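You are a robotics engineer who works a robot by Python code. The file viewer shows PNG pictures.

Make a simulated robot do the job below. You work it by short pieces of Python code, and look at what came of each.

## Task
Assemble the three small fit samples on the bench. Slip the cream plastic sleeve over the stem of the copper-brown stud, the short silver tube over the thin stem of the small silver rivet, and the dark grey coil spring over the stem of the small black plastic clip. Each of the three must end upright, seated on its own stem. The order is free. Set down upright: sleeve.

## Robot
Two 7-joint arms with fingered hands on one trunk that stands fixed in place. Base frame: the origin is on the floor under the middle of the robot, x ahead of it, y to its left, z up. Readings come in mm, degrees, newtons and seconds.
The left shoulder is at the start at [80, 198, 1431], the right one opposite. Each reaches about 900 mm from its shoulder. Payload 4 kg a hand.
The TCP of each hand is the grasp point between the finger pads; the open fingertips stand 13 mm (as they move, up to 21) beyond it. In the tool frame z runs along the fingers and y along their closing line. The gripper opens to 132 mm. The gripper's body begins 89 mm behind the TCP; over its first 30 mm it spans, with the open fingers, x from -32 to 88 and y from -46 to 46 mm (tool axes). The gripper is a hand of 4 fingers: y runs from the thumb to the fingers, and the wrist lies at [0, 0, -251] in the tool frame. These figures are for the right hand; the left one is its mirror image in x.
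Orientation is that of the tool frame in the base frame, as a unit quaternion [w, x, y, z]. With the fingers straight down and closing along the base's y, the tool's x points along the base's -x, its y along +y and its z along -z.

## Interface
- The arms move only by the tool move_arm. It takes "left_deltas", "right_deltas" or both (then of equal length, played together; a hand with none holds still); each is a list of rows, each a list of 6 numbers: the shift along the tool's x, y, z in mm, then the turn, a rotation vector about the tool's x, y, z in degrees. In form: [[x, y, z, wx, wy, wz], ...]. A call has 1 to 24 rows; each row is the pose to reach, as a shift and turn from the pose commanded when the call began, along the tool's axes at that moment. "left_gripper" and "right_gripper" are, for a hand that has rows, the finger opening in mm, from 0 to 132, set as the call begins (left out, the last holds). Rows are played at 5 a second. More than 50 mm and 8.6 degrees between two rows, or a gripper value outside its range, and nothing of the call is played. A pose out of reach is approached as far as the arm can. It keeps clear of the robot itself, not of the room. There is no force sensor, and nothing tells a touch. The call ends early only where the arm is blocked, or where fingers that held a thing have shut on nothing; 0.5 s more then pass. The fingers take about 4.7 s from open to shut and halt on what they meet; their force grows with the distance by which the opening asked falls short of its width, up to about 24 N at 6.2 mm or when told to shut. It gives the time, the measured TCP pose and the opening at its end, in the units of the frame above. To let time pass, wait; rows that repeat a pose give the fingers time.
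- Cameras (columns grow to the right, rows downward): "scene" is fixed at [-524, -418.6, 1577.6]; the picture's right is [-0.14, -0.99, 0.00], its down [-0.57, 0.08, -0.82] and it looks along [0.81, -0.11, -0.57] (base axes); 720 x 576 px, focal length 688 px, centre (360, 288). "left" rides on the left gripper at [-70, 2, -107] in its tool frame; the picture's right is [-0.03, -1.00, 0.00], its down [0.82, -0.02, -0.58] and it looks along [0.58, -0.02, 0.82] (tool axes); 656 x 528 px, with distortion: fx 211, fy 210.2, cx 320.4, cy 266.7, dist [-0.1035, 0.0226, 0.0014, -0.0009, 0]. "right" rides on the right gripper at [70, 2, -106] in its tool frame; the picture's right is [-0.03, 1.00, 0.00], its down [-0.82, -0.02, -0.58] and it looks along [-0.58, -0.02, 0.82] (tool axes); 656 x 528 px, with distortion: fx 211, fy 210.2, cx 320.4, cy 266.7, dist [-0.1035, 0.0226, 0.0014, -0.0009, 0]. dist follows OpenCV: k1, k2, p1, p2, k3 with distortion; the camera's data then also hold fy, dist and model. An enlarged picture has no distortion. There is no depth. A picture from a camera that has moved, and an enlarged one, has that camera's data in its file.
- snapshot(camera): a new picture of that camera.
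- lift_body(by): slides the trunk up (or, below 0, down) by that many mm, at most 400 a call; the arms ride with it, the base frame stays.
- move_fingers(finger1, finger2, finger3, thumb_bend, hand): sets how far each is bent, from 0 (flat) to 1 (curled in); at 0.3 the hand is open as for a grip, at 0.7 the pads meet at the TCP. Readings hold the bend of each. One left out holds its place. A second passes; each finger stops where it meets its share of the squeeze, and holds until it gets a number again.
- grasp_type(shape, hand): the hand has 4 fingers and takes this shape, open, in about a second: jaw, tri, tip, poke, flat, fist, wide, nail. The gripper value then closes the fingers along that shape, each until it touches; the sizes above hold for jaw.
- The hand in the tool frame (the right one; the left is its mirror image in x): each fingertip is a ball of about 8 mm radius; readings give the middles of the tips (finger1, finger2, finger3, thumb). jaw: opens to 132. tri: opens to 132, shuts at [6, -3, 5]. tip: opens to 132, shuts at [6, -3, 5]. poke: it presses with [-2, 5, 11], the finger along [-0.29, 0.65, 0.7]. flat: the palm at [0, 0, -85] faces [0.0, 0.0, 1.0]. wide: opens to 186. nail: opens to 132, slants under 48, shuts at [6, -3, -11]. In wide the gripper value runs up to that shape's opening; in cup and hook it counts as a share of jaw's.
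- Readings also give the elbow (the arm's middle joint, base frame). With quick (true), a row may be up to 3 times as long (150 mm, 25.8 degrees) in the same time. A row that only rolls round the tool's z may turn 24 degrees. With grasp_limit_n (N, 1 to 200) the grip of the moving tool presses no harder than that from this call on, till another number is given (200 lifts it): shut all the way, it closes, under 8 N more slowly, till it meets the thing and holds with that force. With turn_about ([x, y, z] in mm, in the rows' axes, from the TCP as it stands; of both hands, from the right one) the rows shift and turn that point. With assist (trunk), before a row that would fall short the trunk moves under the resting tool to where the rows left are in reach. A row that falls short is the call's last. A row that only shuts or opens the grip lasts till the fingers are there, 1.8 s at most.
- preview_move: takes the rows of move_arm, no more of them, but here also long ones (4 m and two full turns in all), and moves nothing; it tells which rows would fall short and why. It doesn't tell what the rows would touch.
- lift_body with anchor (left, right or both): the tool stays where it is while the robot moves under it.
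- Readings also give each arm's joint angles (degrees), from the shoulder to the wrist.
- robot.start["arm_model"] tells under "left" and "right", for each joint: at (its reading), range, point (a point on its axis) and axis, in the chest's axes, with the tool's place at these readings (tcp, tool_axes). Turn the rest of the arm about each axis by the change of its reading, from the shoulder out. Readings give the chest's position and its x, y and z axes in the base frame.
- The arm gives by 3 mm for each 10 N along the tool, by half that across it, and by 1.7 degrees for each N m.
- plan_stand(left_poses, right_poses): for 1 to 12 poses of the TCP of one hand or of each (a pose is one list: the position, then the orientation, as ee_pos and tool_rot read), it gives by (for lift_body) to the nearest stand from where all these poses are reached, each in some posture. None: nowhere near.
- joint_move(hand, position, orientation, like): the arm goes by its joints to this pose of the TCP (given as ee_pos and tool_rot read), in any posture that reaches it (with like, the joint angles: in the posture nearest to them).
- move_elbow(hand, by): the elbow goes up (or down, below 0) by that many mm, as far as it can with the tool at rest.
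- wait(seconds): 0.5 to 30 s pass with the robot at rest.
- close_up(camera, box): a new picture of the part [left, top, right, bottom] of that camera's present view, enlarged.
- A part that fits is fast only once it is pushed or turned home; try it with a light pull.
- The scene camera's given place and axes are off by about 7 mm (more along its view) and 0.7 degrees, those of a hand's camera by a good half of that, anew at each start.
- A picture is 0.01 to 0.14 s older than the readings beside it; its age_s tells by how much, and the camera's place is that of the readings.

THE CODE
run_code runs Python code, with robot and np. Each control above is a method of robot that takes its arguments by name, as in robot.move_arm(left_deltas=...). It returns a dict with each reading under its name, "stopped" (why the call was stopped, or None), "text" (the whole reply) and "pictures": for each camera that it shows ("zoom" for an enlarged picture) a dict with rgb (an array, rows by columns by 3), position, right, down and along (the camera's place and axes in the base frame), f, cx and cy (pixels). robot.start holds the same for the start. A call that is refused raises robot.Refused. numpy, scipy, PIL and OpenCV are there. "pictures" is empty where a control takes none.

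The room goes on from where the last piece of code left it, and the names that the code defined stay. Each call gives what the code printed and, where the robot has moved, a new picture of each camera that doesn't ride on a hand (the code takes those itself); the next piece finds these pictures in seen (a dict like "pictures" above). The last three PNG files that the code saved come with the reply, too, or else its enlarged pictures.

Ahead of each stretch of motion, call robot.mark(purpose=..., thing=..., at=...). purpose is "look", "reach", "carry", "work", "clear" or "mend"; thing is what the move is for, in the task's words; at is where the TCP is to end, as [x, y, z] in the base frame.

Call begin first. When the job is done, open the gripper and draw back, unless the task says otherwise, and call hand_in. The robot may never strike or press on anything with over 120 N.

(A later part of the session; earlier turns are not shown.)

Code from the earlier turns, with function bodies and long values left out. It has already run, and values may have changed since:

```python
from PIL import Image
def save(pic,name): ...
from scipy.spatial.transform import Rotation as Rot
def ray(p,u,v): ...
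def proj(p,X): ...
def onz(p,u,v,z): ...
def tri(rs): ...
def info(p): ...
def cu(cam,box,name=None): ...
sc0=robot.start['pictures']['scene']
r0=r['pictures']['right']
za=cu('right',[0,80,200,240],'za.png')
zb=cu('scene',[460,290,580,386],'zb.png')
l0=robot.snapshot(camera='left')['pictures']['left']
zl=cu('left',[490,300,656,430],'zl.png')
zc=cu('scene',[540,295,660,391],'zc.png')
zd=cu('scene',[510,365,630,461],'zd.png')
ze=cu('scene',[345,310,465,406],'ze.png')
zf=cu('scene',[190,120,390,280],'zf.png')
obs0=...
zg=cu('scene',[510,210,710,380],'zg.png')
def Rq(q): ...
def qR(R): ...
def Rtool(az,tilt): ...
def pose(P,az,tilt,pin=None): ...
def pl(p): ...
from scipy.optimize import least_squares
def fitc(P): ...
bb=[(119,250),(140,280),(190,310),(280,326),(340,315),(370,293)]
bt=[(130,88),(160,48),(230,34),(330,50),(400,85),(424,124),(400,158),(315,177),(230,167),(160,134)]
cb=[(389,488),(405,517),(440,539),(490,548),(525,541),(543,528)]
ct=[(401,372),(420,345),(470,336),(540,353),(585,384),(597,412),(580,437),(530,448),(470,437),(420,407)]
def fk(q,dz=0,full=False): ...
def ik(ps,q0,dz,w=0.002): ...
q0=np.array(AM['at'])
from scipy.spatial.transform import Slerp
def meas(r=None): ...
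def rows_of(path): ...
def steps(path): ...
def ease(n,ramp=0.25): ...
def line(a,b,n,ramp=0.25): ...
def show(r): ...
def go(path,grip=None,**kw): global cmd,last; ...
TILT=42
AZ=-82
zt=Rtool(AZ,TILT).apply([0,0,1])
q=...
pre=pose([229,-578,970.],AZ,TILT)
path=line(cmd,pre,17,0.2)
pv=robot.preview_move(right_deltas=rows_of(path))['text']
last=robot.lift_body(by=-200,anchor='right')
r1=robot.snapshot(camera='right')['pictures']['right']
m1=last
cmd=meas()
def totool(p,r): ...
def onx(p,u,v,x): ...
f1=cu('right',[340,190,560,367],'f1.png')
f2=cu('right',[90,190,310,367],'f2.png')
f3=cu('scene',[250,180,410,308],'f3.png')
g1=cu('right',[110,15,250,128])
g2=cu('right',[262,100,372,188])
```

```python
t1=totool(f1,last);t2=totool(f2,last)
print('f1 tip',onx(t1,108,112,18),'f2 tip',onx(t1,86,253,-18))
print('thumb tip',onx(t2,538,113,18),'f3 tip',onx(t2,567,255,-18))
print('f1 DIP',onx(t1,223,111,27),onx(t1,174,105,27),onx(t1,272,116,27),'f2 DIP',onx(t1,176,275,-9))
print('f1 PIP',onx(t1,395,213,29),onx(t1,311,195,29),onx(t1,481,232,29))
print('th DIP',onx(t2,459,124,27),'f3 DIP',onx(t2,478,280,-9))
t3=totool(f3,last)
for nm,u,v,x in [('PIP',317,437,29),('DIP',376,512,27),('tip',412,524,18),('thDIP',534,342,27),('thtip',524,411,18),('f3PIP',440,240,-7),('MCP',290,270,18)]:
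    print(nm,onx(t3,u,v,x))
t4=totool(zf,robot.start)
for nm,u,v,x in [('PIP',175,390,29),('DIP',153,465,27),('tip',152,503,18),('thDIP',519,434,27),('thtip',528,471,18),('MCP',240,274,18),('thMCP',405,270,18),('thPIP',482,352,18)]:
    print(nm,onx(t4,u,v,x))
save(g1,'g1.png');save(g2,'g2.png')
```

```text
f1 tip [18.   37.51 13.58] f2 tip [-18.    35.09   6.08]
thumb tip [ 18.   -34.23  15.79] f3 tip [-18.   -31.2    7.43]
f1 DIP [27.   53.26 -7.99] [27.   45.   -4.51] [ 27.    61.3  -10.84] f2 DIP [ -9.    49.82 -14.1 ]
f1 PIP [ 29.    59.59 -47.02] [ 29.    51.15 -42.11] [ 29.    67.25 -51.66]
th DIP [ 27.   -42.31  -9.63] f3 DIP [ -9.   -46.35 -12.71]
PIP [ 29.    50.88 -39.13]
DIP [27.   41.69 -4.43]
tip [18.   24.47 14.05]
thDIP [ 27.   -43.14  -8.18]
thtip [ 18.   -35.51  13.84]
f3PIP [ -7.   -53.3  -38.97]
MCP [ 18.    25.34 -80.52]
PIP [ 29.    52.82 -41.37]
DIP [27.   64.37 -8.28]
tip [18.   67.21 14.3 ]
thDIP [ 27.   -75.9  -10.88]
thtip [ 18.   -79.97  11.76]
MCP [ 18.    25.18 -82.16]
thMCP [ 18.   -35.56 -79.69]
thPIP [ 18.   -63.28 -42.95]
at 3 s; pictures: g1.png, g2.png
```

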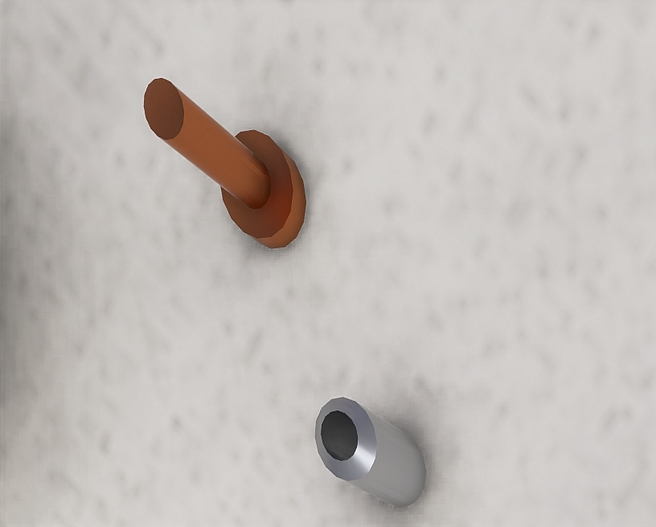

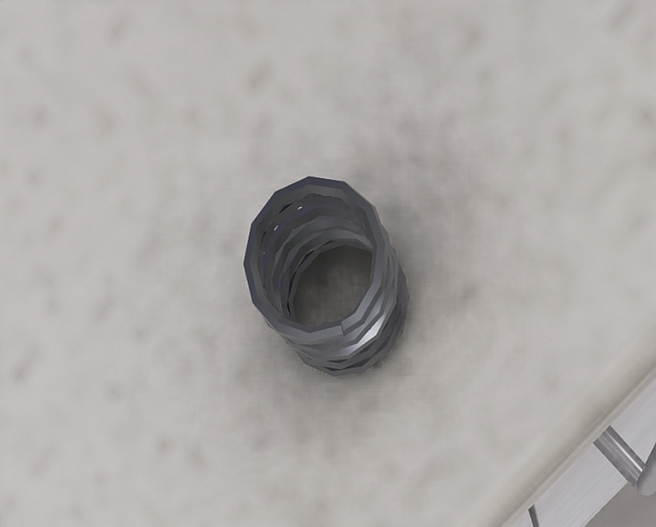

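```python
l1=robot.snapshot(camera='left')['pictures']['left']
with np.printoptions(precision=4):
    print(info(l0));print(info(l1));print(info(r1));print(info(f1));print(info(g2))
a1=cu('right',[355,195,425,251],'a1.png');a2=cu('right',[350,252,420,308],'a2.png')
a3=cu('right',[225,195,295,251]);a4=cu('right',[230,252,300,308])
im=np.vstack([np.hstack([a3['rgb'],a1['rgb']]),np.hstack([a4['rgb'],a2['rgb']])]);Image.fromarray(im).save('a.png')
import os;os.remove('a1.png');os.remove('a2.png')
print(info(a1),a1['rgb'].shape)
```

```text
{'position': array([ 701.1,  -75.5, 1199.1]), 'right': array([ 0.0253, -0.9997, -0.0003]), 'down': array([-0.8152, -0.0208,  0.5789]), 'along': array([-0.5786, -0.0144, -0.8154]), 'f': 211.0, 'cx': 320.4, 'cy': 266.7, 'fy': 210.2, 'dist': array([-0.1035,  0.0226,  0.0014, -0.0009,  0.    ]), 'model': 'radial', 'age_s': 0.05}
{'position': array([ 701.7,  -78.4, 1194.8]), 'right': array([ 0.0264, -0.9997, -0.001 ]), 'down': array([-0.8151, -0.0221,  0.5789]), 'along': array([-0.5786, -0.0145, -0.8154]), 'f': 211.0, 'cx': 320.4, 'cy': 266.7, 'fy': 210.2, 'dist': array([-0.1035,  0.0226,  0.0014, -0.0009,  0.    ]), 'model': 'radial', 'age_s': 0.035}
{'position': array([ 243.7, -505.8, 1155. ]), 'right': array([-0.6902,  0.7021, -0.1748]), 'down': array([0.6511, 0.7081, 0.2733]), 'along': array([ 0.3158,  0.0748, -0.9459]), 'f': 211.0, 'cx': 320.4, 'cy': 266.7, 'fy': 210.2, 'dist': array([-0.1035,  0.0226,  0.0014, -0.0009,  0.    ]), 'model': 'radial', 'age_s': 0.051}
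{'position': array([ 243.7, -505.8, 1155. ]), 'right': array([-0.6902,  0.7021, -0.1748]), 'down': array([0.6511, 0.7081, 0.2733]), 'along': array([ 0.3158,  0.0748, -0.9459]), 'f': 548.8, 'cx': -51.0, 'cy': 230.4, 'age_s': 0.051}
{'position': array([ 243.7, -505.8, 1155. ]), 'right': array([-0.6902,  0.7021, -0.1748]), 'down': array([0.6511, 0.7081, 0.2733]), 'along': array([ 0.3158,  0.0748, -0.9459]), 'f': 1111.5, 'cx': 346.4, 'cy': 950.4, 'age_s': 0.051}
{'position': array([ 243.7, -505.8, 1155. ]), 'right': array([-0.69,  0.7 , -0.17]), 'down': array([0.65, 0.71, 0.27]), 'along': array([ 0.32,  0.07, -0.95]), 'f': 1863.9, 'cx': -306.5, 'cy': 664.9, 'age_s': 0.051} (527, 656, 3)
at 3 s; pictures: a.png
```

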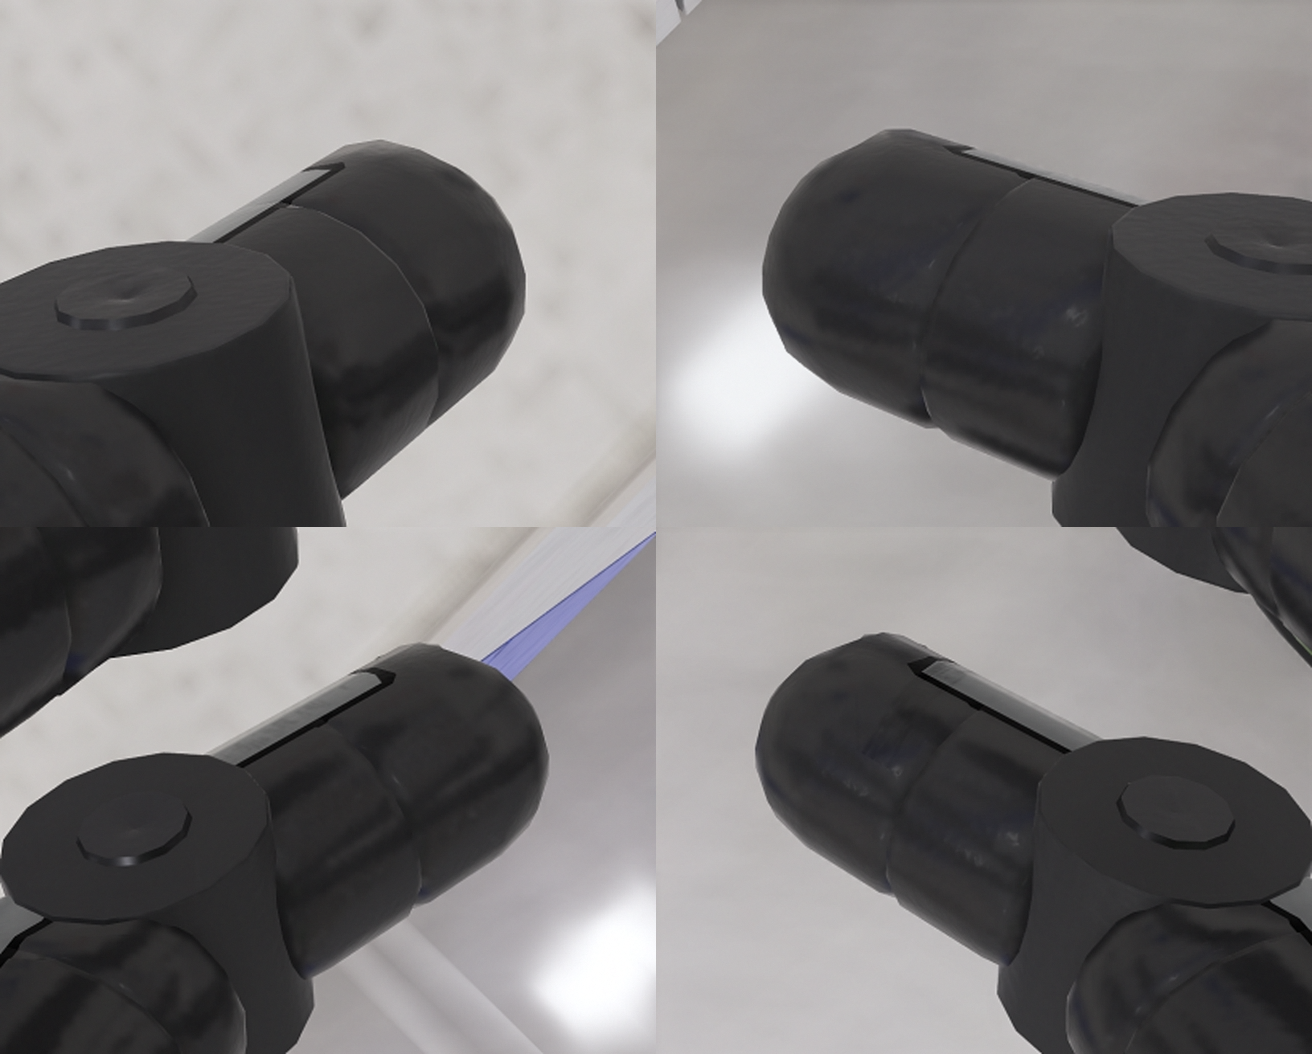

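```python
CN=np.array([70,2,-106.])
tt=totool(r0,robot.start); tb=totool(r1,m1)
MN=np.array([(tt[k]+tb[k])/2 for k in ('right','down','along')]).T
u_,s_,v_=np.linalg.svd(MN);MN=u_@v_
with np.printoptions(precision=4): print(MN.T,[tt[k]-tb[k] for k in ('right','down','along')])
def nxy(p,u,v):
    o,d=ray(p,u,v);M=np.c_[p['right'],p['down'],p['along']];c=np.linalg.solve(M,d);return c[:2]/c[2]
def toolpose(p,r,c=None):
    M=np.c_[p['right'],p['down'],p['along']];R=Rot.from_matrix(M@MN.T)
    P=[p['position']-R.apply(CN),meas(r)[0]]
    return np.mean(P,0),R
VIEW={'r0':toolpose(r0,robot.start),'r1':toolpose(r1,m1)}
OBS=[]
def add(view,p,**kw):
    for k,(u,v) in kw.items(): OBS.append((view,k,nxy(p,u,v),max(1.0/p['f'],0.0003)))
for k,o in obs0.items():
    for p,u,v in o: add('L' if p is zl else 'r0' if p is za else 'S',p,**{k:(u,v)})
add('r1',g1,stud=(163.5,108.5),tube=(339,435.5));add('r1',g2,spring=(315,257.5))
add('S',zb,tube_b=(154,208),stud_b=(434.5,251));add('S',zc,rivet_b=(249.5,402),clip_b=(386,188));add('S',ze,spring_b=(359,331));add('S',zd,sleeve_b=(403,453))
TIPS=[(np.array([18,-31.3,5.]),nxy(a3,403,277)),(np.array([18,31.3,5.]),nxy(a1,229,268)),(np.array([-18,-31.3,5.]),nxy(a4,445,233)),(np.array([-18,31.3,5.]),nxy(a2,204,223))]
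def ba(verbose=True):
    global CC,MC,PT,VP,ZB,SC
    names=sorted({o[1].replace('_b','') for o in OBS});vs=list(VIEW)
    X0={k:PT.get(k,np.array([250,-800,920.])) for k in names}
    def un(x):
        c=CN+x[:3];M=Rot.from_rotvec(np.radians(x[3:6])).as_matrix()@MN
        cams={}
        for nm,p,y in (('S',sc0,x[6:12]),('L',l0,x[12:18])):
            cams[nm]=(p['position']+y[:3],Rot.from_rotvec(np.radians(y[3:])).as_matrix()@np.c_[p['right'],p['down'],p['along']])
        vp={}
        for i,v in enumerate(vs):
            y=x[19+6*i:25+6*i];P=VIEW[v][0]+y[:3];R=Rot.from_rotvec(np.radians(y[3:]))*VIEW[v][1];vp[v]=(P,R)
            cams[v]=(P+R.apply(c),R.as_matrix()@M)
        n=19+6*len(vs);pt={k:X0[k]+x[n+3*i:n+3*i+3] for i,k in enumerate(names)}
        return c,M,cams,vp,pt,900+x[18]
    def f(x):
        c,M,cams,vp,pt,zb_=un(x);e=[]
        for v,k,xy,s in OBS:
            X=np.r_[pt[k[:-2]][:2],zb_] if k.endswith('_b') else pt[k]
            d=cams[v][1].T@(X-cams[v][0]);e+=list((d[:2]/d[2]-xy)/s/(2 if k.endswith('_b') else 1))
        for X,xy in TIPS:
            d=M.T@(X-c);e+=list((d[:2]/d[2]-xy)/0.003)
        e+=list(x[:3]/3)+list(x[3:6]/0.3)+list(x[6:9]/6)+list(x[9:12]/0.5)+list(x[12:15]/3.3)+list(x[15:18]/0.3)
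        for i in range(len(vs)): e+=list(x[19+6*i:22+6*i]/0.8)+list(x[22+6*i:25+6*i]/0.07)
        return np.array(e)
    s=least_squares(f,np.zeros(19+6*len(vs)+3*len(names)))
    CC,MC,cams,VP,PT,ZB=un(s.x);SC=cams['S']
    sd=np.sqrt(np.diag(np.linalg.pinv(s.jac.T@s.jac)));n=19+6*len(vs)
    if verbose:
        print('cam',s.x[:6],sd[:6],'scene',s.x[6:12],'bench',round(ZB,2),round(sd[18],2),'cost',round(2*s.cost,1),len(s.fun)-len(s.x))
        for i,k in enumerate(names): print(' ',k,PT[k],sd[n+3*i:n+3*i+3])
        for i,v in enumerate(vs): print(' ',v,VP[v][0],s.x[19+6*i:25+6*i])
        for i,o in enumerate(OBS):
            if np.abs(s.fun[2*i:2*i+2]).max()>1.8: print('  res',o[0],o[1],s.fun[2*i:2*i+2])
        print('  tips',s.fun[2*len(OBS):2*len(OBS)+2*len(TIPS)])
PT={};ba()
def cal(p,view=None):
    q=dict(p)
    if view=='S': c,M=SC
    elif view is None: c,M=CC,MC
    else:
        P,R=VP[view] if isinstance(view,str) else view;c=P+R.apply(CC);M=R.as_matrix()@MC
    q['position']=c;q['right'],q['down'],q['along']=M.T;return q
t1=cal(f1);t2=cal(f2)
for x in (27,28,29,30): print(x,'DIP',onx(t1,223,108,x),onx(t1,176,272,x-36),onx(t2,459,121,x),onx(t2,478,277,x-36),'PIP',onx(t1,395,207,x),onx(t1,311,195,x-1),onx(t1,481,232,x-1))
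zgc=cal(zg,'S')
for nm,b,t,zs in (('beaker',bb,bt,(986,988,990,992)),('cup',cb,ct,(958,960,962,964))):
    print(nm,fitc([onz(zgc,*a,ZB) for a in b]))
    for z in zs: print('  ',z,fitc([onz(zgc,*a,z) for a in t]))
```

```text
[[-0.0251  0.9997  0.0003]
 [-0.8158 -0.0203 -0.5779]
 [-0.5777 -0.0148  0.8161]] [array([-0.0004,  0.0001,  0.0036]), array([ 0.001 ,  0.0019, -0.0015]), array([-0.0012, -0.0031, -0.001 ])]
cam [-4.99 -1.73  2.9   0.52  0.17 -0.16] [0.52 0.47 0.6  0.18 0.2  0.17] scene [-3.35  4.22 -3.82  0.48 -0.66 -0.27] bench 902.15 2.19 cost 35.9 38
  clip [ 280.28 -915.03  922.27] [1.47 2.53 2.2 ]
  red [ 155.86 -778.89  920.08] [1.34 1.89 2.22]
  rivet [ 203.16 -844.42  919.8 ] [1.36 2.17 2.2 ]
  sleeve [  54.55 -775.46  931.96] [1.52 1.95 2.23]
  spring [ 235.03 -582.96  929.94] [0.78 1.   2.  ]
  stud [ 284.36 -797.38  929.7 ] [1.16 1.92 2.07]
  tube [ 312.9  -729.77  921.83] [1.08 1.65 2.07]
  r0 [ 324.17 -419.69 1072.66] [ 0.08 -0.24  0.26 -0.02  0.01 -0.01]
  r1 [ 281.24 -499.07 1032.62] [ 0.01  0.16 -0.18  0.01 -0.    0.01]
  tips [ 0.05  1.74  0.29  0.74 -1.12 -1.4   0.7  -1.59]
27 DIP [ 27.    45.55 -13.68] [ -9.    45.15 -14.05] [ 27.   -38.93 -16.61] [ -9.   -45.02 -14.03] PIP [ 27.    54.19 -45.28] [ 26.    46.72 -40.59] [ 26.    62.01 -49.4 ]
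28 DIP [ 28.    44.36 -16.03] [ -8.    44.54 -15.26] [ 28.   -37.9  -18.88] [ -8.   -44.41 -15.23] PIP [ 28.    52.77 -46.8 ] [ 27.    45.53 -42.2 ] [ 27.    60.43 -50.78]
29 DIP [ 29.    43.17 -18.39] [ -7.    43.93 -16.46] [ 29.   -36.87 -21.16] [ -7.   -43.8  -16.43] PIP [ 29.    51.36 -48.32] [ 28.    44.33 -43.8 ] [ 28.    58.84 -52.15]
30 DIP [ 30.    41.98 -20.74] [ -6.    43.33 -17.66] [ 30.   -35.84 -23.44] [ -6.   -43.18 -17.64] PIP [ 30.    49.94 -49.84] [ 29.    43.14 -45.4 ] [ 29.    57.26 -53.53]
beaker (array([ 399.48, -917.86]), np.float64(63.91033723337676), np.float64(0.14403537610373898))
   986 (array([ 407.84, -921.1 ]), np.float64(69.67689613159024), np.float64(0.8518451733309331))
   988 (array([ 404.66, -919.38]), np.float64(69.43981226274659), np.float64(0.8489466695146456))
   990 (array([ 401.48, -917.66]), np.float64(69.2027283939091), np.float64(0.8460481656982937))
   992 (array([ 398.3 , -915.93]), np.float64(68.96564452506519), np.float64(0.8431496618820165))
cup (array([ 199.44, -936.79]), np.float64(32.766362707831426), np.float64(0.35332884811086546))
   958 (array([ 205.16, -940.98]), np.float64(39.487629114813345), np.float64(0.5254561811789263))
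   960 (array([ 202.78, -939.27]), np.float64(39.35937728091873), np.float64(0.5237495525366496))
   962 (array([ 200.4 , -937.56]), np.float64(39.23112544702494), np.float64(0.5220429238943853))
   964 (array([ 198.02, -935.85]), np.float64(39.10287361313793), np.float64(0.5203362952520884))
at 3 s; pictures: none, as the robot has not moved
```

```python
def finger(ytip):
    ys=[8,20,24,31.3,74]
    pip=[np.interp(ytip,ys,[40,47.6,49.7,53,57]),np.interp(ytip,ys,[-39.5,-42,-43,-45,-48])]
    dip=[np.interp(ytip,ys,[25.3,35.9,39,45,70]),np.interp(ytip,ys,[-11,-12.3,-13,-14,-18])]
    J=np.array([[30,-81,11.5],pip+[11.5],dip+[10],[ytip,5,9]])
    return np.vstack([np.linspace(a,b,8) for a,b in zip(J,J[1:])])
def spheres(wl,wu):
    S=[]
    for x,w in ((-18.2,wl),(18.2,wu)):
        F=finger(w/2+8)
        for s in (1,-1): S.append(np.c_[np.full(len(F),x),s*F[:,0],F[:,1],F[:,2]])
    return np.vstack(S)
OB={'beaker':(399.7,-917.3,64,69,89),'cup':(199.5,-936.8,32.8,39.2,61)}
def clear(ps,wl,wu,ob=None):
    S=spheres(wl,wu);X=ps[0]+ps[1].apply(S[:,:3]);o={}
    for k,(x,y,ra,rb,h) in (ob or OB).items():
        z=X[:,2]-ZB;dr=np.hypot(X[:,0]-x,X[:,1]-y)-np.interp(z,[0,h],[ra,rb]);dz=z-h
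        d=np.where((dr>0)&(dz>0),np.hypot(dr,dz),np.maximum(dr,dz))-S[:,3];o[k]=round(float(d.min()),1)
    return o
qn=np.array(last['right_joint angles'])
for tilt in (42,48,54,60,66):
    for az in (-76,-80,-84,-88):
        ps=pose([280.3,-915,ZB+23],az,tilt)
        q,e=ik(ps,np.array([75,40,27,38,150,71,-109.]),-200)
        print(tilt,az,clear(ps,32,0),clear(ps,32,32),np.round(q),round(e,1))
print()
for tilt in (48,54,60):
    for az in (-120,-135,-150):
        for dz in (-8,-100,-200):
            q,e=ik(pose([235,-583,922],az,tilt),qn,dz);q2,e2=ik(pose([235,-583,975],az,tilt),qn,dz);print(tilt,az,dz,np.round(q),round(e,1),np.round(q2),round(e2,1))
```

```text
42 -76 {'beaker': 2.6, 'cup': -2.8} {'beaker': -5.2, 'cup': -4.3} [  74.   42.   27.   37.  157.   75. -109.] 0.0
42 -80 {'beaker': 1.4, 'cup': 0.5} {'beaker': -7.0, 'cup': -5.4} [  73.   43.   26.   36.  154.   75. -103.] 0.0
42 -84 {'beaker': 0.5, 'cup': 3.4} {'beaker': -8.5, 'cup': -6.2} [ 72.  43.  26.  36. 150.  76. -98.] 0.0
42 -88 {'beaker': -0.2, 'cup': 3.3} {'beaker': -9.6, 'cup': -6.6} [ 71.  44.  25.  36. 146.  76. -93.] 0.0
48 -76 {'beaker': 5.3, 'cup': -1.0} {'beaker': -1.9, 'cup': -4.4} [  74.   35.   29.   43.  159.   70. -107.] 0.0
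48 -80 {'beaker': 3.5, 'cup': 2.0} {'beaker': -4.3, 'cup': -4.9} [  73.   36.   29.   43.  154.   70. -101.] 0.0
48 -84 {'beaker': 2.0, 'cup': 4.3} {'beaker': -6.5, 'cup': -5.4} [ 71.  36.  28.  43. 150.  71. -96.] 0.0
48 -88 {'beaker': 0.7, 'cup': 4.6} {'beaker': -8.3, 'cup': -5.8} [ 70.  38.  27.  42. 145.  71. -90.] 0.0
54 -76 {'beaker': 8.2, 'cup': 0.4} {'beaker': 1.0, 'cup': -4.3} [  74.   30.   29.   49.  161.   63. -105.] 0.0
54 -80 {'beaker': 6.0, 'cup': 3.1} {'beaker': -1.3, 'cup': -4.5} [ 72.  30.  29.  49. 155.  64. -98.] 0.0
54 -84 {'beaker': 4.0, 'cup': 5.4} {'beaker': -4.0, 'cup': -4.7} [ 71.  31.  28.  48. 150.  64. -92.] 0.0
54 -88 {'beaker': 2.1, 'cup': 6.1} {'beaker': -6.4, 'cup': -4.6} [ 70.  32.  27.  48. 144.  66. -87.] 0.0
60 -76 {'beaker': 11.5, 'cup': 1.4} {'beaker': 3.4, 'cup': -4.2} [  74.   25.   29.   53.  163.   56. -102.] 0.0
60 -80 {'beaker': 8.8, 'cup': 3.9} {'beaker': 1.4, 'cup': -4.1} [ 72.  26.  29.  53. 156.  56. -95.] 0.0
60 -84 {'beaker': 6.2, 'cup': 6.2} {'beaker': -1.2, 'cup': -3.8} [ 71.  27.  28.  53. 149.  57. -88.] 0.0
60 -88 {'beaker': 3.9, 'cup': 7.6} {'beaker': -4.2, 'cup': -3.2} [ 69.  28.  27.  52. 143.  59. -82.] 0.0
66 -76 {'beaker': 14.3, 'cup': 2.1} {'beaker': 5.4, 'cup': -4.1} [  74.   26.   18.   64.  164.   49. -100.] 0.0
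66 -80 {'beaker': 11.7, 'cup': 4.5} {'beaker': 3.6, 'cup': -3.5} [ 72.  23.  27.  57. 156.  48. -91.] 0.0
66 -84 {'beaker': 8.8, 'cup': 6.9} {'beaker': 1.3, 'cup': -2.7} [ 70.  24.  26.  56. 148.  49. -83.] 0.0
66 -88 {'beaker': 5.9, 'cup': 9.3} {'beaker': -1.6, 'cup': -1.6} [ 69.  25.  25.  56. 141.  51. -76.] 0.0

48 -120 -8 [ 43. -27.  54.  64. 104.  97. -39.] 0.0 [ 43. -31.  61.  68. 101. 104. -48.] 0.0
48 -120 -100 [ 43. -33.  67.  70.  99. 109. -54.] 0.0 [ 43. -35.  75.  71.  95. 116. -63.] 0.0
48 -120 -200 [ 43. -36.  82.  70.  91. 121. -70.] 0.0 [ 43. -37.  92.  67.  87. 128. -78.] 0.0
48 -135 -8 [ 43. -17.  52.  55.  96. 112. -35.] 0.0 [ 43. -21.  60.  58.  91. 119. -44.] 0.0
48 -135 -100 [ 43. -23.  67.  59.  88. 124. -51.] 0.0 [ 43. -25.  76.  58.  83. 130. -59.] 0.0
48 -135 -200 [ 43. -27.  85.  55.  78. 136. -67.] 0.0 [ 43. -27.  95.  49.  73. 141. -74.] 0.0
48 -150 -8 [ 44.  -5.  47.  46.  90. 125. -31.] 0.0 [ 44. -10.  57.  47.  83. 133. -41.] 0.0
48 -150 -100 [ 44. -12.  65.  46.  79. 138. -49.] 0.0 [ 44. -15.  77.  42.  72. 145. -57.] 0.0
48 -150 -200 [ 44. -16.  87.  36.  67. 150. -64.] 0.0 [ 44. -14.  95.  31.  58. 158. -76.] 0.0
54 -120 -8 [ 40. -27.  52.  62.  97.  96. -33.] 0.0 [ 40. -31.  59.  67.  95. 102. -42.] 0.0
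54 -120 -100 [ 40. -33.  65.  70.  93. 107. -49.] 0.0 [ 40. -36.  72.  72.  90. 113. -58.] 0.0
54 -120 -200 [ 40. -37.  79.  72.  87. 118. -65.] 0.0 [ 40. -38.  88.  70.  83. 124. -74.] 0.0
54 -135 -8 [ 40. -15.  49.  52.  89. 112. -31.] 0.0 [ 40. -20.  58.  56.  86. 119. -41.] 0.0
54 -135 -100 [ 40. -22.  64.  57.  82. 123. -47.] 0.0 [ 40. -25.  73.  57.  78. 129. -56.] 0.0
54 -135 -200 [ 40. -26.  82.  55.  73. 134. -64.] 0.0 [ 40. -27.  91.  51.  68. 139. -72.] 0.0
54 -150 -8 [ 41.  -2.  44.  42.  84. 127. -29.] 0.0 [ 41.  -7.  55.  44.  77. 134. -40.] 0.0
54 -150 -100 [ 41. -10.  63.  43.  73. 139. -47.] 0.0 [ 41. -13.  74.  40.  67. 145. -56.] 0.0
54 -150 -200 [ 41. -14.  84.  35.  61. 150. -63.] 0.0 [ 41. -13.  95.  27.  56. 155. -71.] 0.0
60 -120 -8 [ 38. -26.  50.  60.  90.  97. -28.] 0.0 [ 38. -30.  57.  65.  89. 102. -37.] 0.0
60 -120 -100 [ 38. -33.  62.  68.  87. 106. -44.] 0.0 [ 38. -36.  70.  71.  85. 111. -53.] 0.0
60 -120 -200 [ 38. -37.  76.  72.  82. 116. -60.] 0.0 [ 38. -38.  84.  72.  79. 121. -69.] 0.0
60 -135 -8 [ 38. -13.  46.  49.  83. 114. -28.] 0.0 [ 38. -18.  55.  53.  80. 119. -37.] 0.0
60 -135 -100 [ 38. -21.  62.  55.  77. 123. -44.] 0.0 [ 38. -24.  70.  56.  72. 129. -53.] 0.0
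60 -135 -200 [ 38. -25.  78.  55.  68. 133. -61.] 0.0 [ 38. -26.  87.  53.  64. 138. -70.] 0.0
60 -150 -8 [ 39.   2.  40.  39.  78. 128. -27.] 0.0 [ 39.  -4.  51.  41.  72. 135. -38.] 0.0
60 -150 -100 [ 39.  -8.  59.  41.  67. 140. -46.] 0.0 [ 39. -11.  71.  38.  61. 146. -55.] 0.0
60 -150 -200 [ 39. -13.  81.  34.  56. 150. -63.] 0.0 [ 39. -13.  91.  27.  50. 155. -71.] 0.0
at 3 s; pictures: none, as the robot has not moved
```

```python
TILT=58;AZ=-132
def DZ(): return last['chest position'][2]-1430.5
def check(path,dz=None,every=1):
    q=np.array(last['right_joint angles']);Q=[];E=[]
    for p in path:
        q,e=ik(p,q,DZ() if dz is None else dz);Q.append(q);E.append(e)
    Q=np.array(Q);print('qmin',np.round(Q.min(0)),'qmax',np.round(Q.max(0)),'e',round(max(E),2),'step',steps(path).max(0))
    pv=robot.preview_move(right_deltas=rows_of(path))['text'];print(pv)
    assert 'every row' in pv and max(E)<0.5
    return Q
zt=Rtool(AZ,TILT).apply([0,0,1])
hh=np.array([np.cos(np.radians(AZ)),np.sin(np.radians(AZ)),0])
pre=pose(np.array([235,-583,922.])-25*hh+[0,0,28],AZ,TILT)
path=line(cmd,pre,10,0.25)
Q=check(path);print(np.round(Q))
assert Q[:,1].min()>-40.5
robot.mark(purpose='reach',thing='dark grey coil spring',at=[float(v) for v in pre[0]])
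go(path)
assert last['stopped'] is None
last=robot.lift_body(by=-190,anchor='right');show(last);print(last['trunk travel left (down, up)'])
r2=robot.snapshot(camera='right')['pictures']['right'];save(r2,'r2.png');m2=last
```

```text
qmin [ 34. -39.  55.  52.  83. 117. -51.] qmax [ 42. -19.  74.  78. 112. 130. -34.] e 0.0 step [13.14  5.22]
every row is in reach
right fingertips at the last pose, as now bent (base frame): [[214.0, -557.0, 982.0], [227.0, -543.0, 952.0], [273.0, -584.0, 952.0], [261.0, -599.0, 982.0]]
[[ 42. -39.  74.  78. 112. 130. -51.]
 [ 41. -38.  73.  76. 109. 129. -50.]
 [ 40. -36.  71.  73. 105. 127. -48.]
 [ 38. -34.  69.  70. 101. 125. -46.]
 [ 37. -31.  67.  67.  97. 123. -44.]
 [ 36. -28.  64.  63.  94. 122. -41.]
 [ 35. -25.  61.  60.  90. 120. -39.]
 [ 35. -22.  58.  56.  86. 118. -36.]
 [ 34. -20.  56.  53.  84. 118. -34.]
 [ 34. -19.  55.  52.  83. 117. -34.]]
t 6.3 stopped None tcp [ 245.9 -566.   968.2] err [-2.28  2.36  0.29] [0.08 0.05 0.1 ] w 47.1
 tips [[17.8, 31.7, 5.1], [-18.9, 30.4, 4.8], [-18.7, -31.0, 4.4], [18.4, -31.2, 5.9]] bend [0.56, 0.56, 0.56, 0.56]
 q [34.4, -20.8, 55.8, 53.3, 83.0, 117.6, -34.1] elbow [133.6, -233.3, 1149.3] chest [2.9, -1.3, 1422.1]
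t 9.6 stopped None tcp [ 245.  -565.6  969.8] err [-3.18  2.76  1.89] [ 0.12  0.06 -0.04] w 47.1
 tips [[17.8, 31.7, 5.1], [-18.9, 30.4, 4.8], [-18.7, -31.0, 4.4], [18.4, -31.2, 5.9]] bend [0.56, 0.56, 0.56, 0.56]
 q [34.2, -29.9, 85.1, 57.5, 65.3, 138.3, -68.6] elbow [142.5, -240.3, 1021.6] chest [2.6, -1.9, 1233.5]
[-642.0, 198.0]
at 10 s; pictures: scene, r2.png
```

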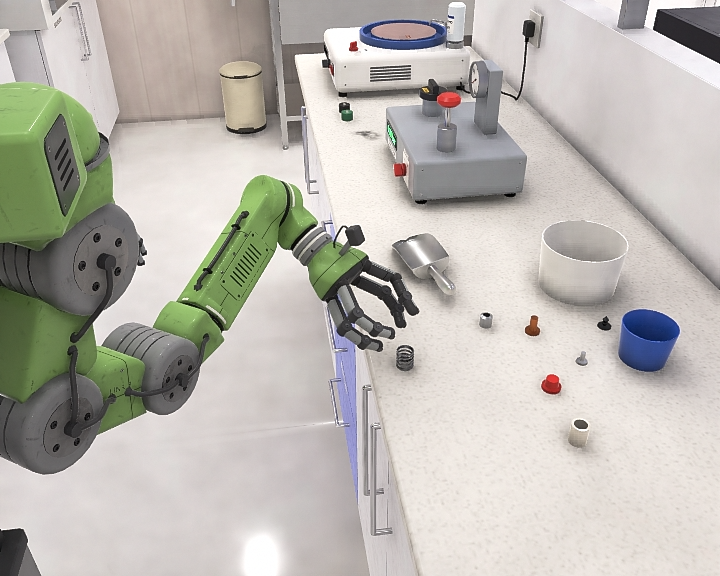

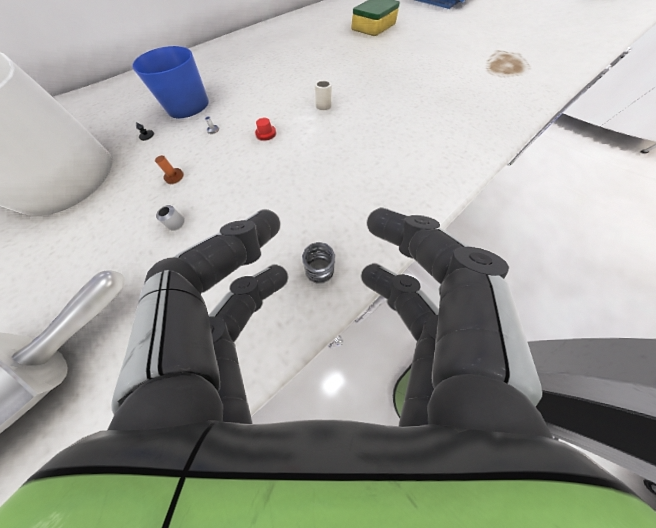

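```python
h1=cu('right',[275,227,363,297],'h1.png')
h2=cu('right',[100,110,255,235],'h2.png')
h3=cu('right',[240,68,345,152],'h3.png')
VIEW['r2']=toolpose(r2,m2);print(VIEW['r2'][0],fk(last['right_joint angles'],-198)[0],cmd[0])
```

```text
[ 246.05 -565.29  970.66] [ 244.5  -564.62  971.68] [ 248.18 -568.36  967.91]
at 10 s; pictures: h1.png, h2.png, h3.png
```

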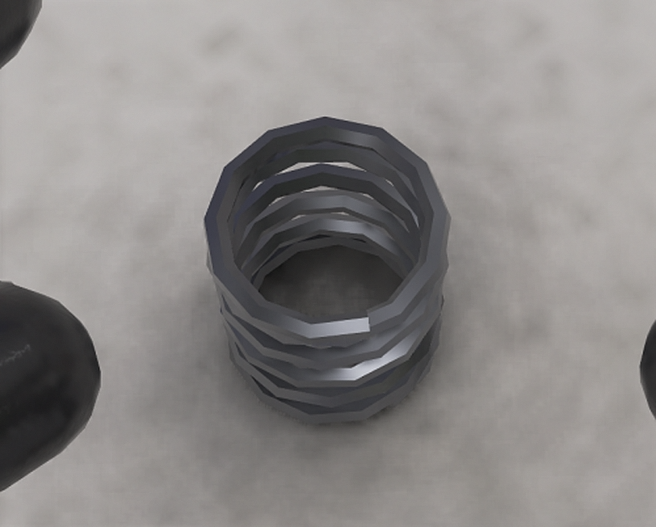

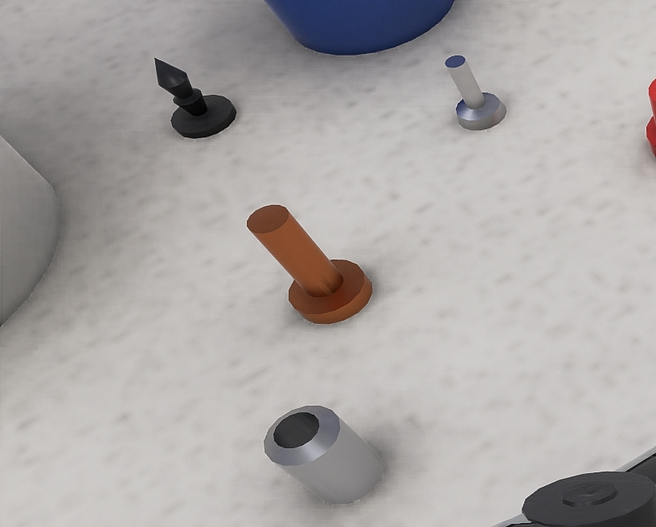

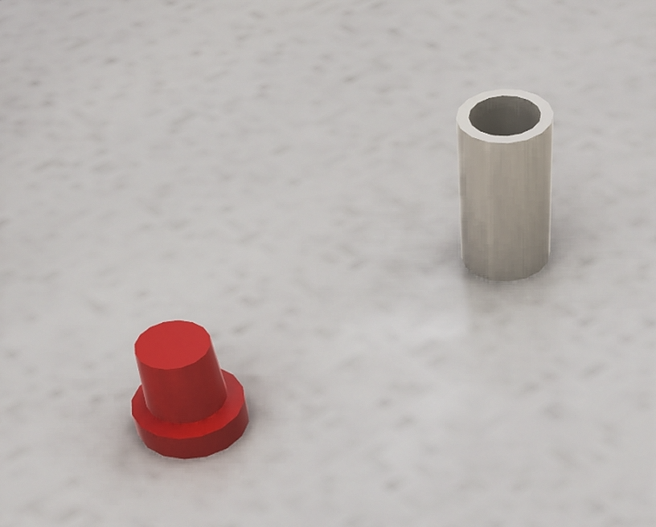

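```python
add('r2',h1,spring=(327.5,225))
add('r2',h2,clip=(155,58),stud=(268,219.5),tube=(296,429.5),rivet=(455.5,61.5),tube_b=(345,473.5),stud_b=(333,296),clip_b=(204.5,118.5),rivet_b=(482,114))
add('r2',h3,sleeve=(505,115.5),red=(172.5,344.5),sleeve_b=(505,252))
ba()
def diam(p,view,a,b,z): 
    q=cal(p,view);return round(float(np.linalg.norm(onz(q,*a,z)-onz(q,*b,z))),2)
print('spring',diam(h1,'r2',(204,222),(451,222),PT['spring'][2]-1),diam(h1,'r2',(229,222),(423,222),PT['spring'][2]-1))
print('sleeve',diam(h3,'r2',(456.5,116),(554,116),PT['sleeve'][2]),diam(h3,'r2',(469,116),(541,116),PT['sleeve'][2]))
print('tube',diam(zb,'S',(121,153),(196.5,158),PT['tube'][2]-2),diam(zb,'S',(137.5,147),(182,151),PT['tube'][2]))
print('stud',diam(zb,'S',(424,163),(471,167),PT['stud'][2]),'rivet',diam(zc,'S',(246,344),(276,348),PT['rivet'][2]))
print('spring in tool',VP['r2'][1].inv().apply(PT['spring']-VP['r2'][0]))
```

```text
cam [-5.36 -1.51  3.14  0.67  0.27 -0.25] [0.43 0.3  0.52 0.11 0.13 0.11] scene [-3.63  5.47 -5.09  0.47 -0.77 -0.34] bench 902.66 1.38 cost 45.0 62
  clip [ 280.2  -914.77  922.93] [0.95 1.99 1.38]
  red [ 156.46 -778.72  920.11] [0.88 1.41 1.31]
  rivet [ 203.33 -844.1   920.22] [0.89 1.67 1.35]
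  sleeve [  54.81 -774.96  932.05] [1.18 1.44 1.31]
  spring [ 235.58 -582.81  930.21] [0.56 0.71 1.28]
  stud [ 285.04 -797.38  929.94] [0.77 1.49 1.28]
  tube [ 313.63 -729.8   922.06] [0.73 1.25 1.29]
  r0 [ 324.47 -419.42 1072.38] [ 0.38  0.02 -0.02 -0.01  0.   -0.01]
  r1 [ 281.54 -498.82 1032.51] [ 0.31  0.41 -0.29  0.02 -0.01 -0.02]
  r2 [ 245.39 -565.79  971.05] [-0.66 -0.51  0.39 -0.    0.03  0.05]
  tips [-0.24  1.45  0.58  0.88 -1.48 -1.36  0.81 -1.14]
spring 26.57 20.87
sleeve 23.9 17.65
tube 19.73 11.61
stud 11.93 rivet 7.11
spring in tool [-24.35  -4.18  37.98]
at 10 s; pictures: none, as the robot has not moved
```

```python
PIN=np.array([-18.3,0.1,4.7])
cmd=(VP['r2'][0].copy(),cmd[1])
gp=pose([*PT['spring'][:2],ZB+19.5],AZ,TILT)
path=line(cmd,gp,5,0.3);check(path)
robot.mark(purpose='reach',thing='dark grey coil spring',at=[float(v) for v in gp[0]])
go(path,39)
r3=robot.snapshot(camera='right')['pictures']['right'];m3=last
i1=cu('right',[265,222,385,318],'i1.png')
i2=cu('scene',[335,300,455,396],'i2.png')
i3=cu('right',[70,125,235,258],'i3.png')
VIEW['r3']=toolpose(r3,m3);print(VIEW['r3'][0],cmd[0])
```

```text
qmin [ 35. -29.  78.  57.  66. 130. -68.] qmax [ 38. -28.  84.  59.  73. 137. -62.] e 0.0 step [10.88  0.  ]
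every row is in reach
right fingertips at the last pose, as now bent (base frame): [[200.0, -577.0, 952.0], [213.0, -562.0, 921.0], [259.0, -604.0, 921.0], [247.0, -619.0, 952.0]]
t 10.8 stopped None tcp [ 231.2 -587.5  937.5] err [-0.63 -0.38 -2.67] [ 0.12  0.17 -0.2 ] w 38.6
 tips [[18.3, 26.9, 5.1], [-17.0, 26.3, 4.6], [-18.2, -26.1, 5.2], [17.5, -27.1, 5.1]] bend [0.59, 0.58, 0.58, 0.59]
 q [38.3, -28.2, 78.2, 59.7, 72.7, 130.0, -62.1] elbow [137.0, -242.7, 1003.9] chest [2.5, -2.0, 1233.6]
[ 232.09 -587.88  938.35] [ 231.83 -587.12  940.17]
at 11 s; pictures: scene, i1.png, i2.png, i3.png
```

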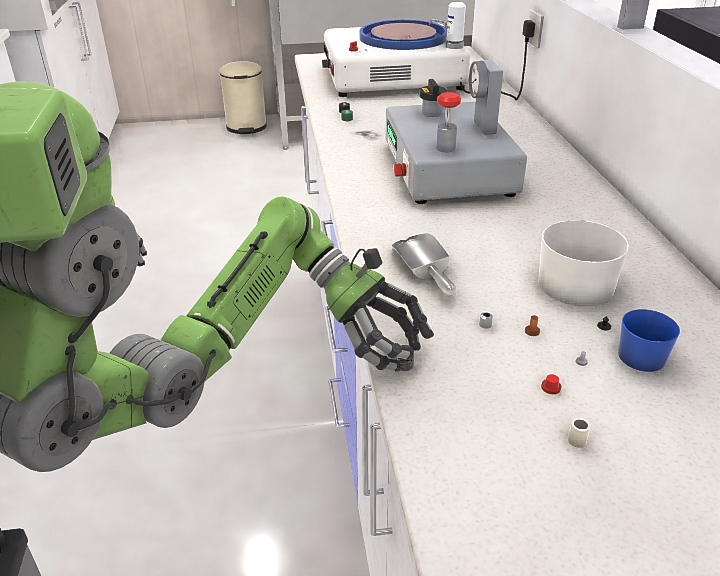

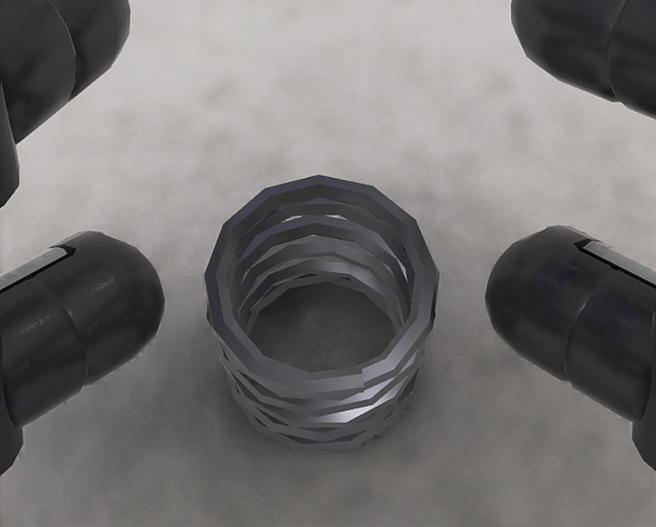

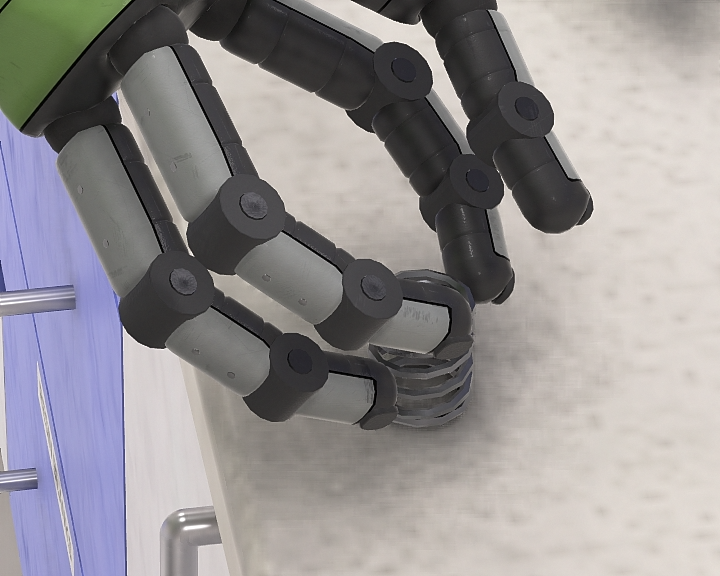

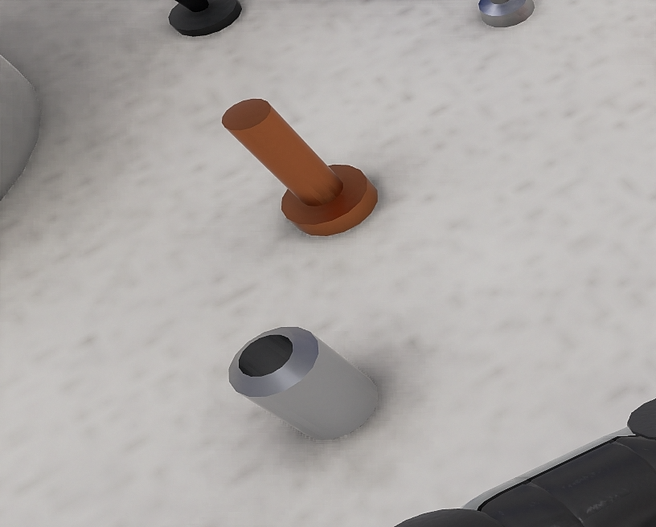

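```python
add('r3',i1,spring=(322,283))
add('r3',i3,stud=(246.5,114.5),tube=(265.5,355),stud_b=(332.5,204.5))
TIPS+=[(np.array([-18,-26.7,5.]),nxy(i1,102,298)),(np.array([-18,26.7,5.]),nxy(i1,547,291))]
ba()
def rel(view,X,az):
    P,R=VP[view];d=np.array(X)-(P+R.apply(PIN));a=np.radians(az)
    return np.array([d[0]*np.cos(a)+d[1]*np.sin(a),-d[0]*np.sin(a)+d[1]*np.cos(a),d[2]])
print(rel('r3',PT['spring'],AZ), diam(i1,'r3',(205,283),(439,283),PT['spring'][2]-1))
print(proj(cal(i1),[PIN+[0,-26.7,0],PIN,PIN+[0,26.7,0]]))
```

```text
cam [-5.3  -1.49  3.32  0.68  0.23 -0.24] [0.4  0.27 0.45 0.09 0.12 0.11] scene [-3.82  6.3  -5.35  0.44 -0.77 -0.38] bench 901.93 1.16 cost 50.5 74
  clip [ 280.54 -915.32  922.19] [0.84 1.78 1.17]
  red [ 156.69 -779.    919.37] [0.77 1.25 1.11]
  rivet [ 203.59 -844.5   919.46] [0.77 1.48 1.14]
  sleeve [  54.96 -775.17  931.3 ] [1.06 1.29 1.1 ]
  spring [ 235.91 -582.91  929.47] [0.47 0.59 1.08]
  stud [ 285.39 -797.82  929.21] [0.66 1.3  1.07]
  tube [ 314.02 -730.14  921.32] [0.63 1.07 1.07]
  r0 [ 324.66 -419.3  1072.19] [ 0.58  0.15 -0.22  0.   -0.   -0.01]
  r1 [ 281.79 -498.79 1032.4 ] [ 0.56  0.44 -0.4   0.02 -0.02 -0.03]
  r2 [ 245.83 -565.74  970.71] [-0.22 -0.45  0.05 -0.01  0.04  0.04]
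  r3 [ 231.17 -588.14  939.01] [-0.92 -0.25  0.66  0.01  0.    0.04]
  tips [-0.34  1.53  0.69  0.96 -1.54 -1.25  0.88 -1.02 -0.47 -0.53  0.3   0.32]
[-1.32  0.21  8.46] 26.41
[[101.13 299.69]
 [324.11 297.68]
 [549.04 295.65]]
at 11 s; pictures: none, as the robot has not moved
```

```python
go([cmd],0,grasp_limit_n=7)
print(last['text'])
r4=robot.snapshot(camera='right')['pictures']['right'];save(r4,'r4.png')
j1=cu('right',[265,222,385,318],'j1.png')
j2=cu('scene',[335,300,455,396],'j2.png')
```

```text
t 13.1 stopped None tcp [ 231.4 -587.3  937.9] err [-0.43 -0.18 -2.27] [0.17 0.09 0.05] w 3.4
 tips [[18.2, 7.8, 4.7], [-18.5, 19.4, 5.2], [-17.1, -19.1, 5.8], [18.1, -4.0, 5.5]] bend [0.7, 0.64, 0.63, 0.7]
 q [38.3, -28.2, 78.2, 59.8, 72.7, 129.9, -62.0] elbow [134.7, -242.5, 1004.8] chest [2.5, -1.9, 1233.6]
time: 13.1
left_ee_pos: [630.9, -79.3, 897.1]
left_tool_rot: [-0.001, 0.0, 1.0, 0.001]
left_gripper_width: 131.7
left_shape: jaw
left_bend: [0.3, 0.3, 0.3, 0.3]
left_fingertips: [[-18.6, 74.6, 5.4], [17.8, 74.0, 5.2], [17.8, -74.1, 4.7], [-18.8, -73.2, 5.0]]
left_joint angles: [-26.6, 64.6, -8.7, 50.6, 129.2, 135.6, -114.1]
left_elbow: [356.5, 56.9, 1098.5]
right_ee_pos: [231.4, -587.3, 937.9]
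right_tool_rot: [-0.443, -0.357, 0.799, -0.196]
right_gripper_width: 3.4
right_shape: jaw
right_bend: [0.7, 0.64, 0.63, 0.7]
right_fingertips: [[18.2, 7.8, 4.7], [-18.5, 19.4, 5.2], [-17.1, -19.1, 5.8], [18.1, -4.0, 5.5]]
right_joint angles: [38.3, -28.2, 78.2, 59.8, 72.7, 129.9, -62.0]
right_elbow: [134.7, -242.5, 1004.8]
right joints allow a turn about the tool's z of: [260.0, -120.0]
trunk travel left (down, up): [-642.0, 198.0]
chest position: [2.5, -1.9, 1233.6]
chest axes: [[1.0, 0.0, -0.0025], [0.0, 1.0, 0.0015], [0.0025, -0.0015, 1.0]]
at 13 s; pictures: scene, r4.png, j1.png, j2.png
```

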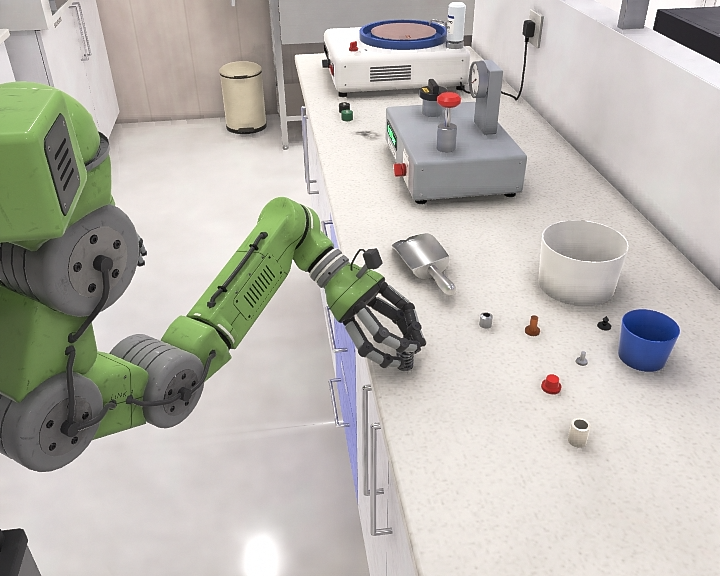

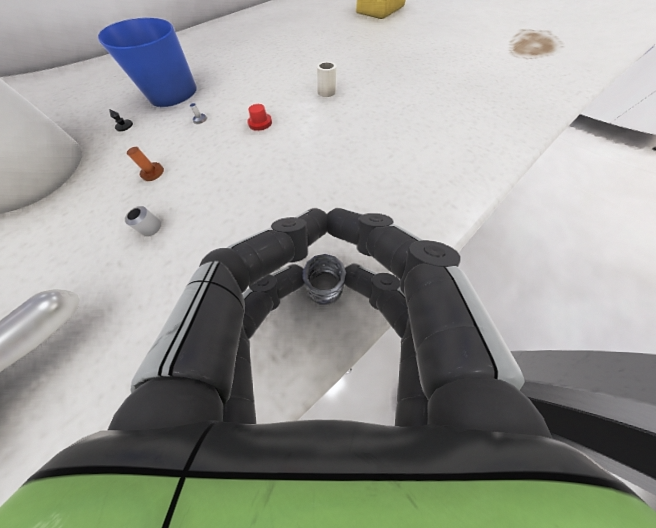

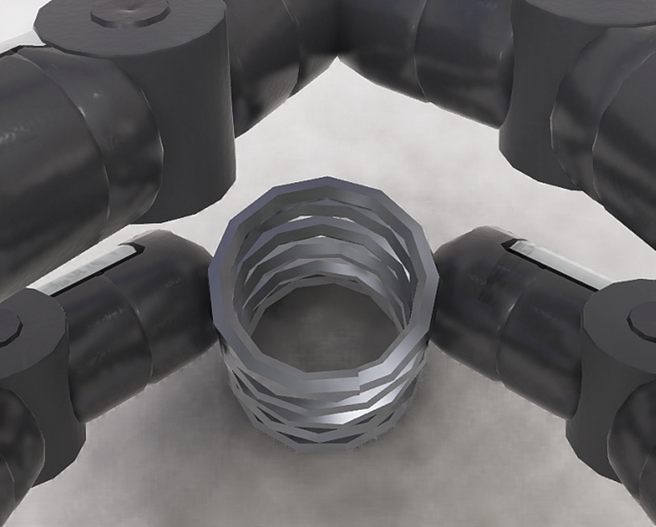

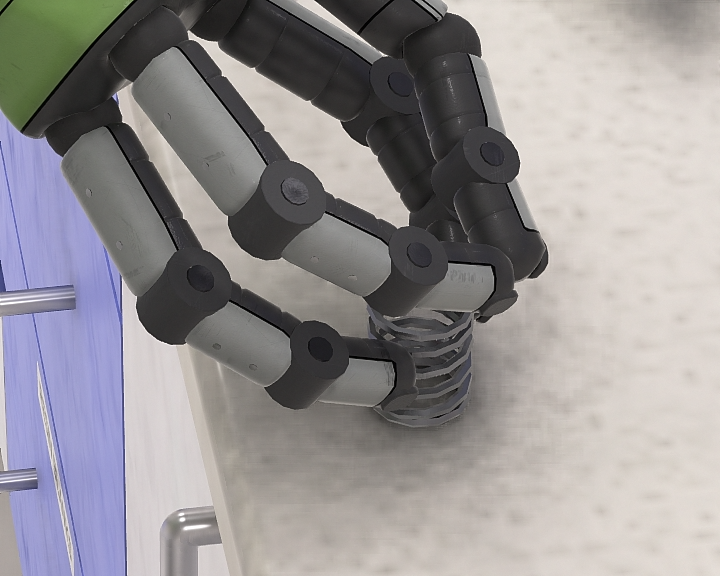

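```python
from scipy.interpolate import CubicSpline,PchipInterpolator
def pinch(ps=None):
    ps=ps or cmd;return ps[0]+ps[1].apply(PIN)
def route(wps,n,ramp=0.25,tilt=None):
    W=np.array(wps,float)
    d=np.r_[0,np.cumsum(np.sqrt((np.diff(W[:,:3],axis=0)**2).sum(1)+(3*np.diff(W[:,3]))**2))]
    f=PchipInterpolator(d/d[-1],W)
    out=[]
    for s in ease(n,ramp):
        w=f(min(s,1));out.append(pose(w[:3],w[3],w[4] if len(w)>4 else (tilt or TILT)))
    return out
def hv(az): return np.array([np.cos(np.radians(az)),np.sin(np.radians(az)),0])
p0=pinch();AZ2=-84
e=np.r_[PT['clip'][:2],ZB+57]-50*hv(AZ2)
path=route([[*p0,AZ],[p0[0],p0[1],p0[2]+12,AZ],[p0[0]+4,p0[1]-35,ZB+62,AZ+4],[264,-790,ZB+68,-90],[*e,AZ2]],16,0.3)
Q=check(path);print(clear(path[-1],23,0))
robot.mark(purpose='carry',thing='dark grey coil spring',at=[float(v) for v in pose(np.r_[PT['clip'][:2],ZB+22],AZ2,TILT)[0]])
go(path);AZ=AZ2
r5=robot.snapshot(camera='right')['pictures']['right'];save(r5,'r5.png');m5=last
k1=cu('right',[280,230,368,310],'k1.png')
k2=cu('scene',[500,220,690,372],'k2.png')
VIEW['r5']=toolpose(r5,m5);print(VIEW['r5'][0],cmd[0])
```

```text
qmin [ 38. -28.  57.  45.  71.  64. -91.] qmax [ 69.   9.  81.  64. 147. 131. -62.] e 0.0 step [27.71  6.84]
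every row is in reach
right fingertips at the last pose, as now bent (base frame): [[270.0, -886.0, 989.0], [257.0, -868.0, 958.0], [294.0, -864.0, 958.0], [282.0, -885.0, 988.0]]
{'beaker': 31.4, 'cup': 40.5}
t 16.7 stopped None tcp [ 276.3 -870.9  975.8] err [ 0.29  0.36 -1.14] [-0.11  0.14 -0.06] w 6.0
 tips [[18.2, 7.8, 4.7], [-18.5, 19.4, 5.2], [-17.1, -19.1, 5.8], [18.0, -4.9, 5.2]] bend [0.7, 0.64, 0.63, 0.7]
 q [69.6, 8.5, 57.2, 46.0, 147.4, 64.7, -91.2] elbow [148.7, -377.9, 1032.6] chest [2.9, -2.9, 1233.2]
[ 275.88 -870.74  975.59] [ 276.01 -871.26  976.94]
at 17 s; pictures: scene, r5.png, k1.png, k2.png
```

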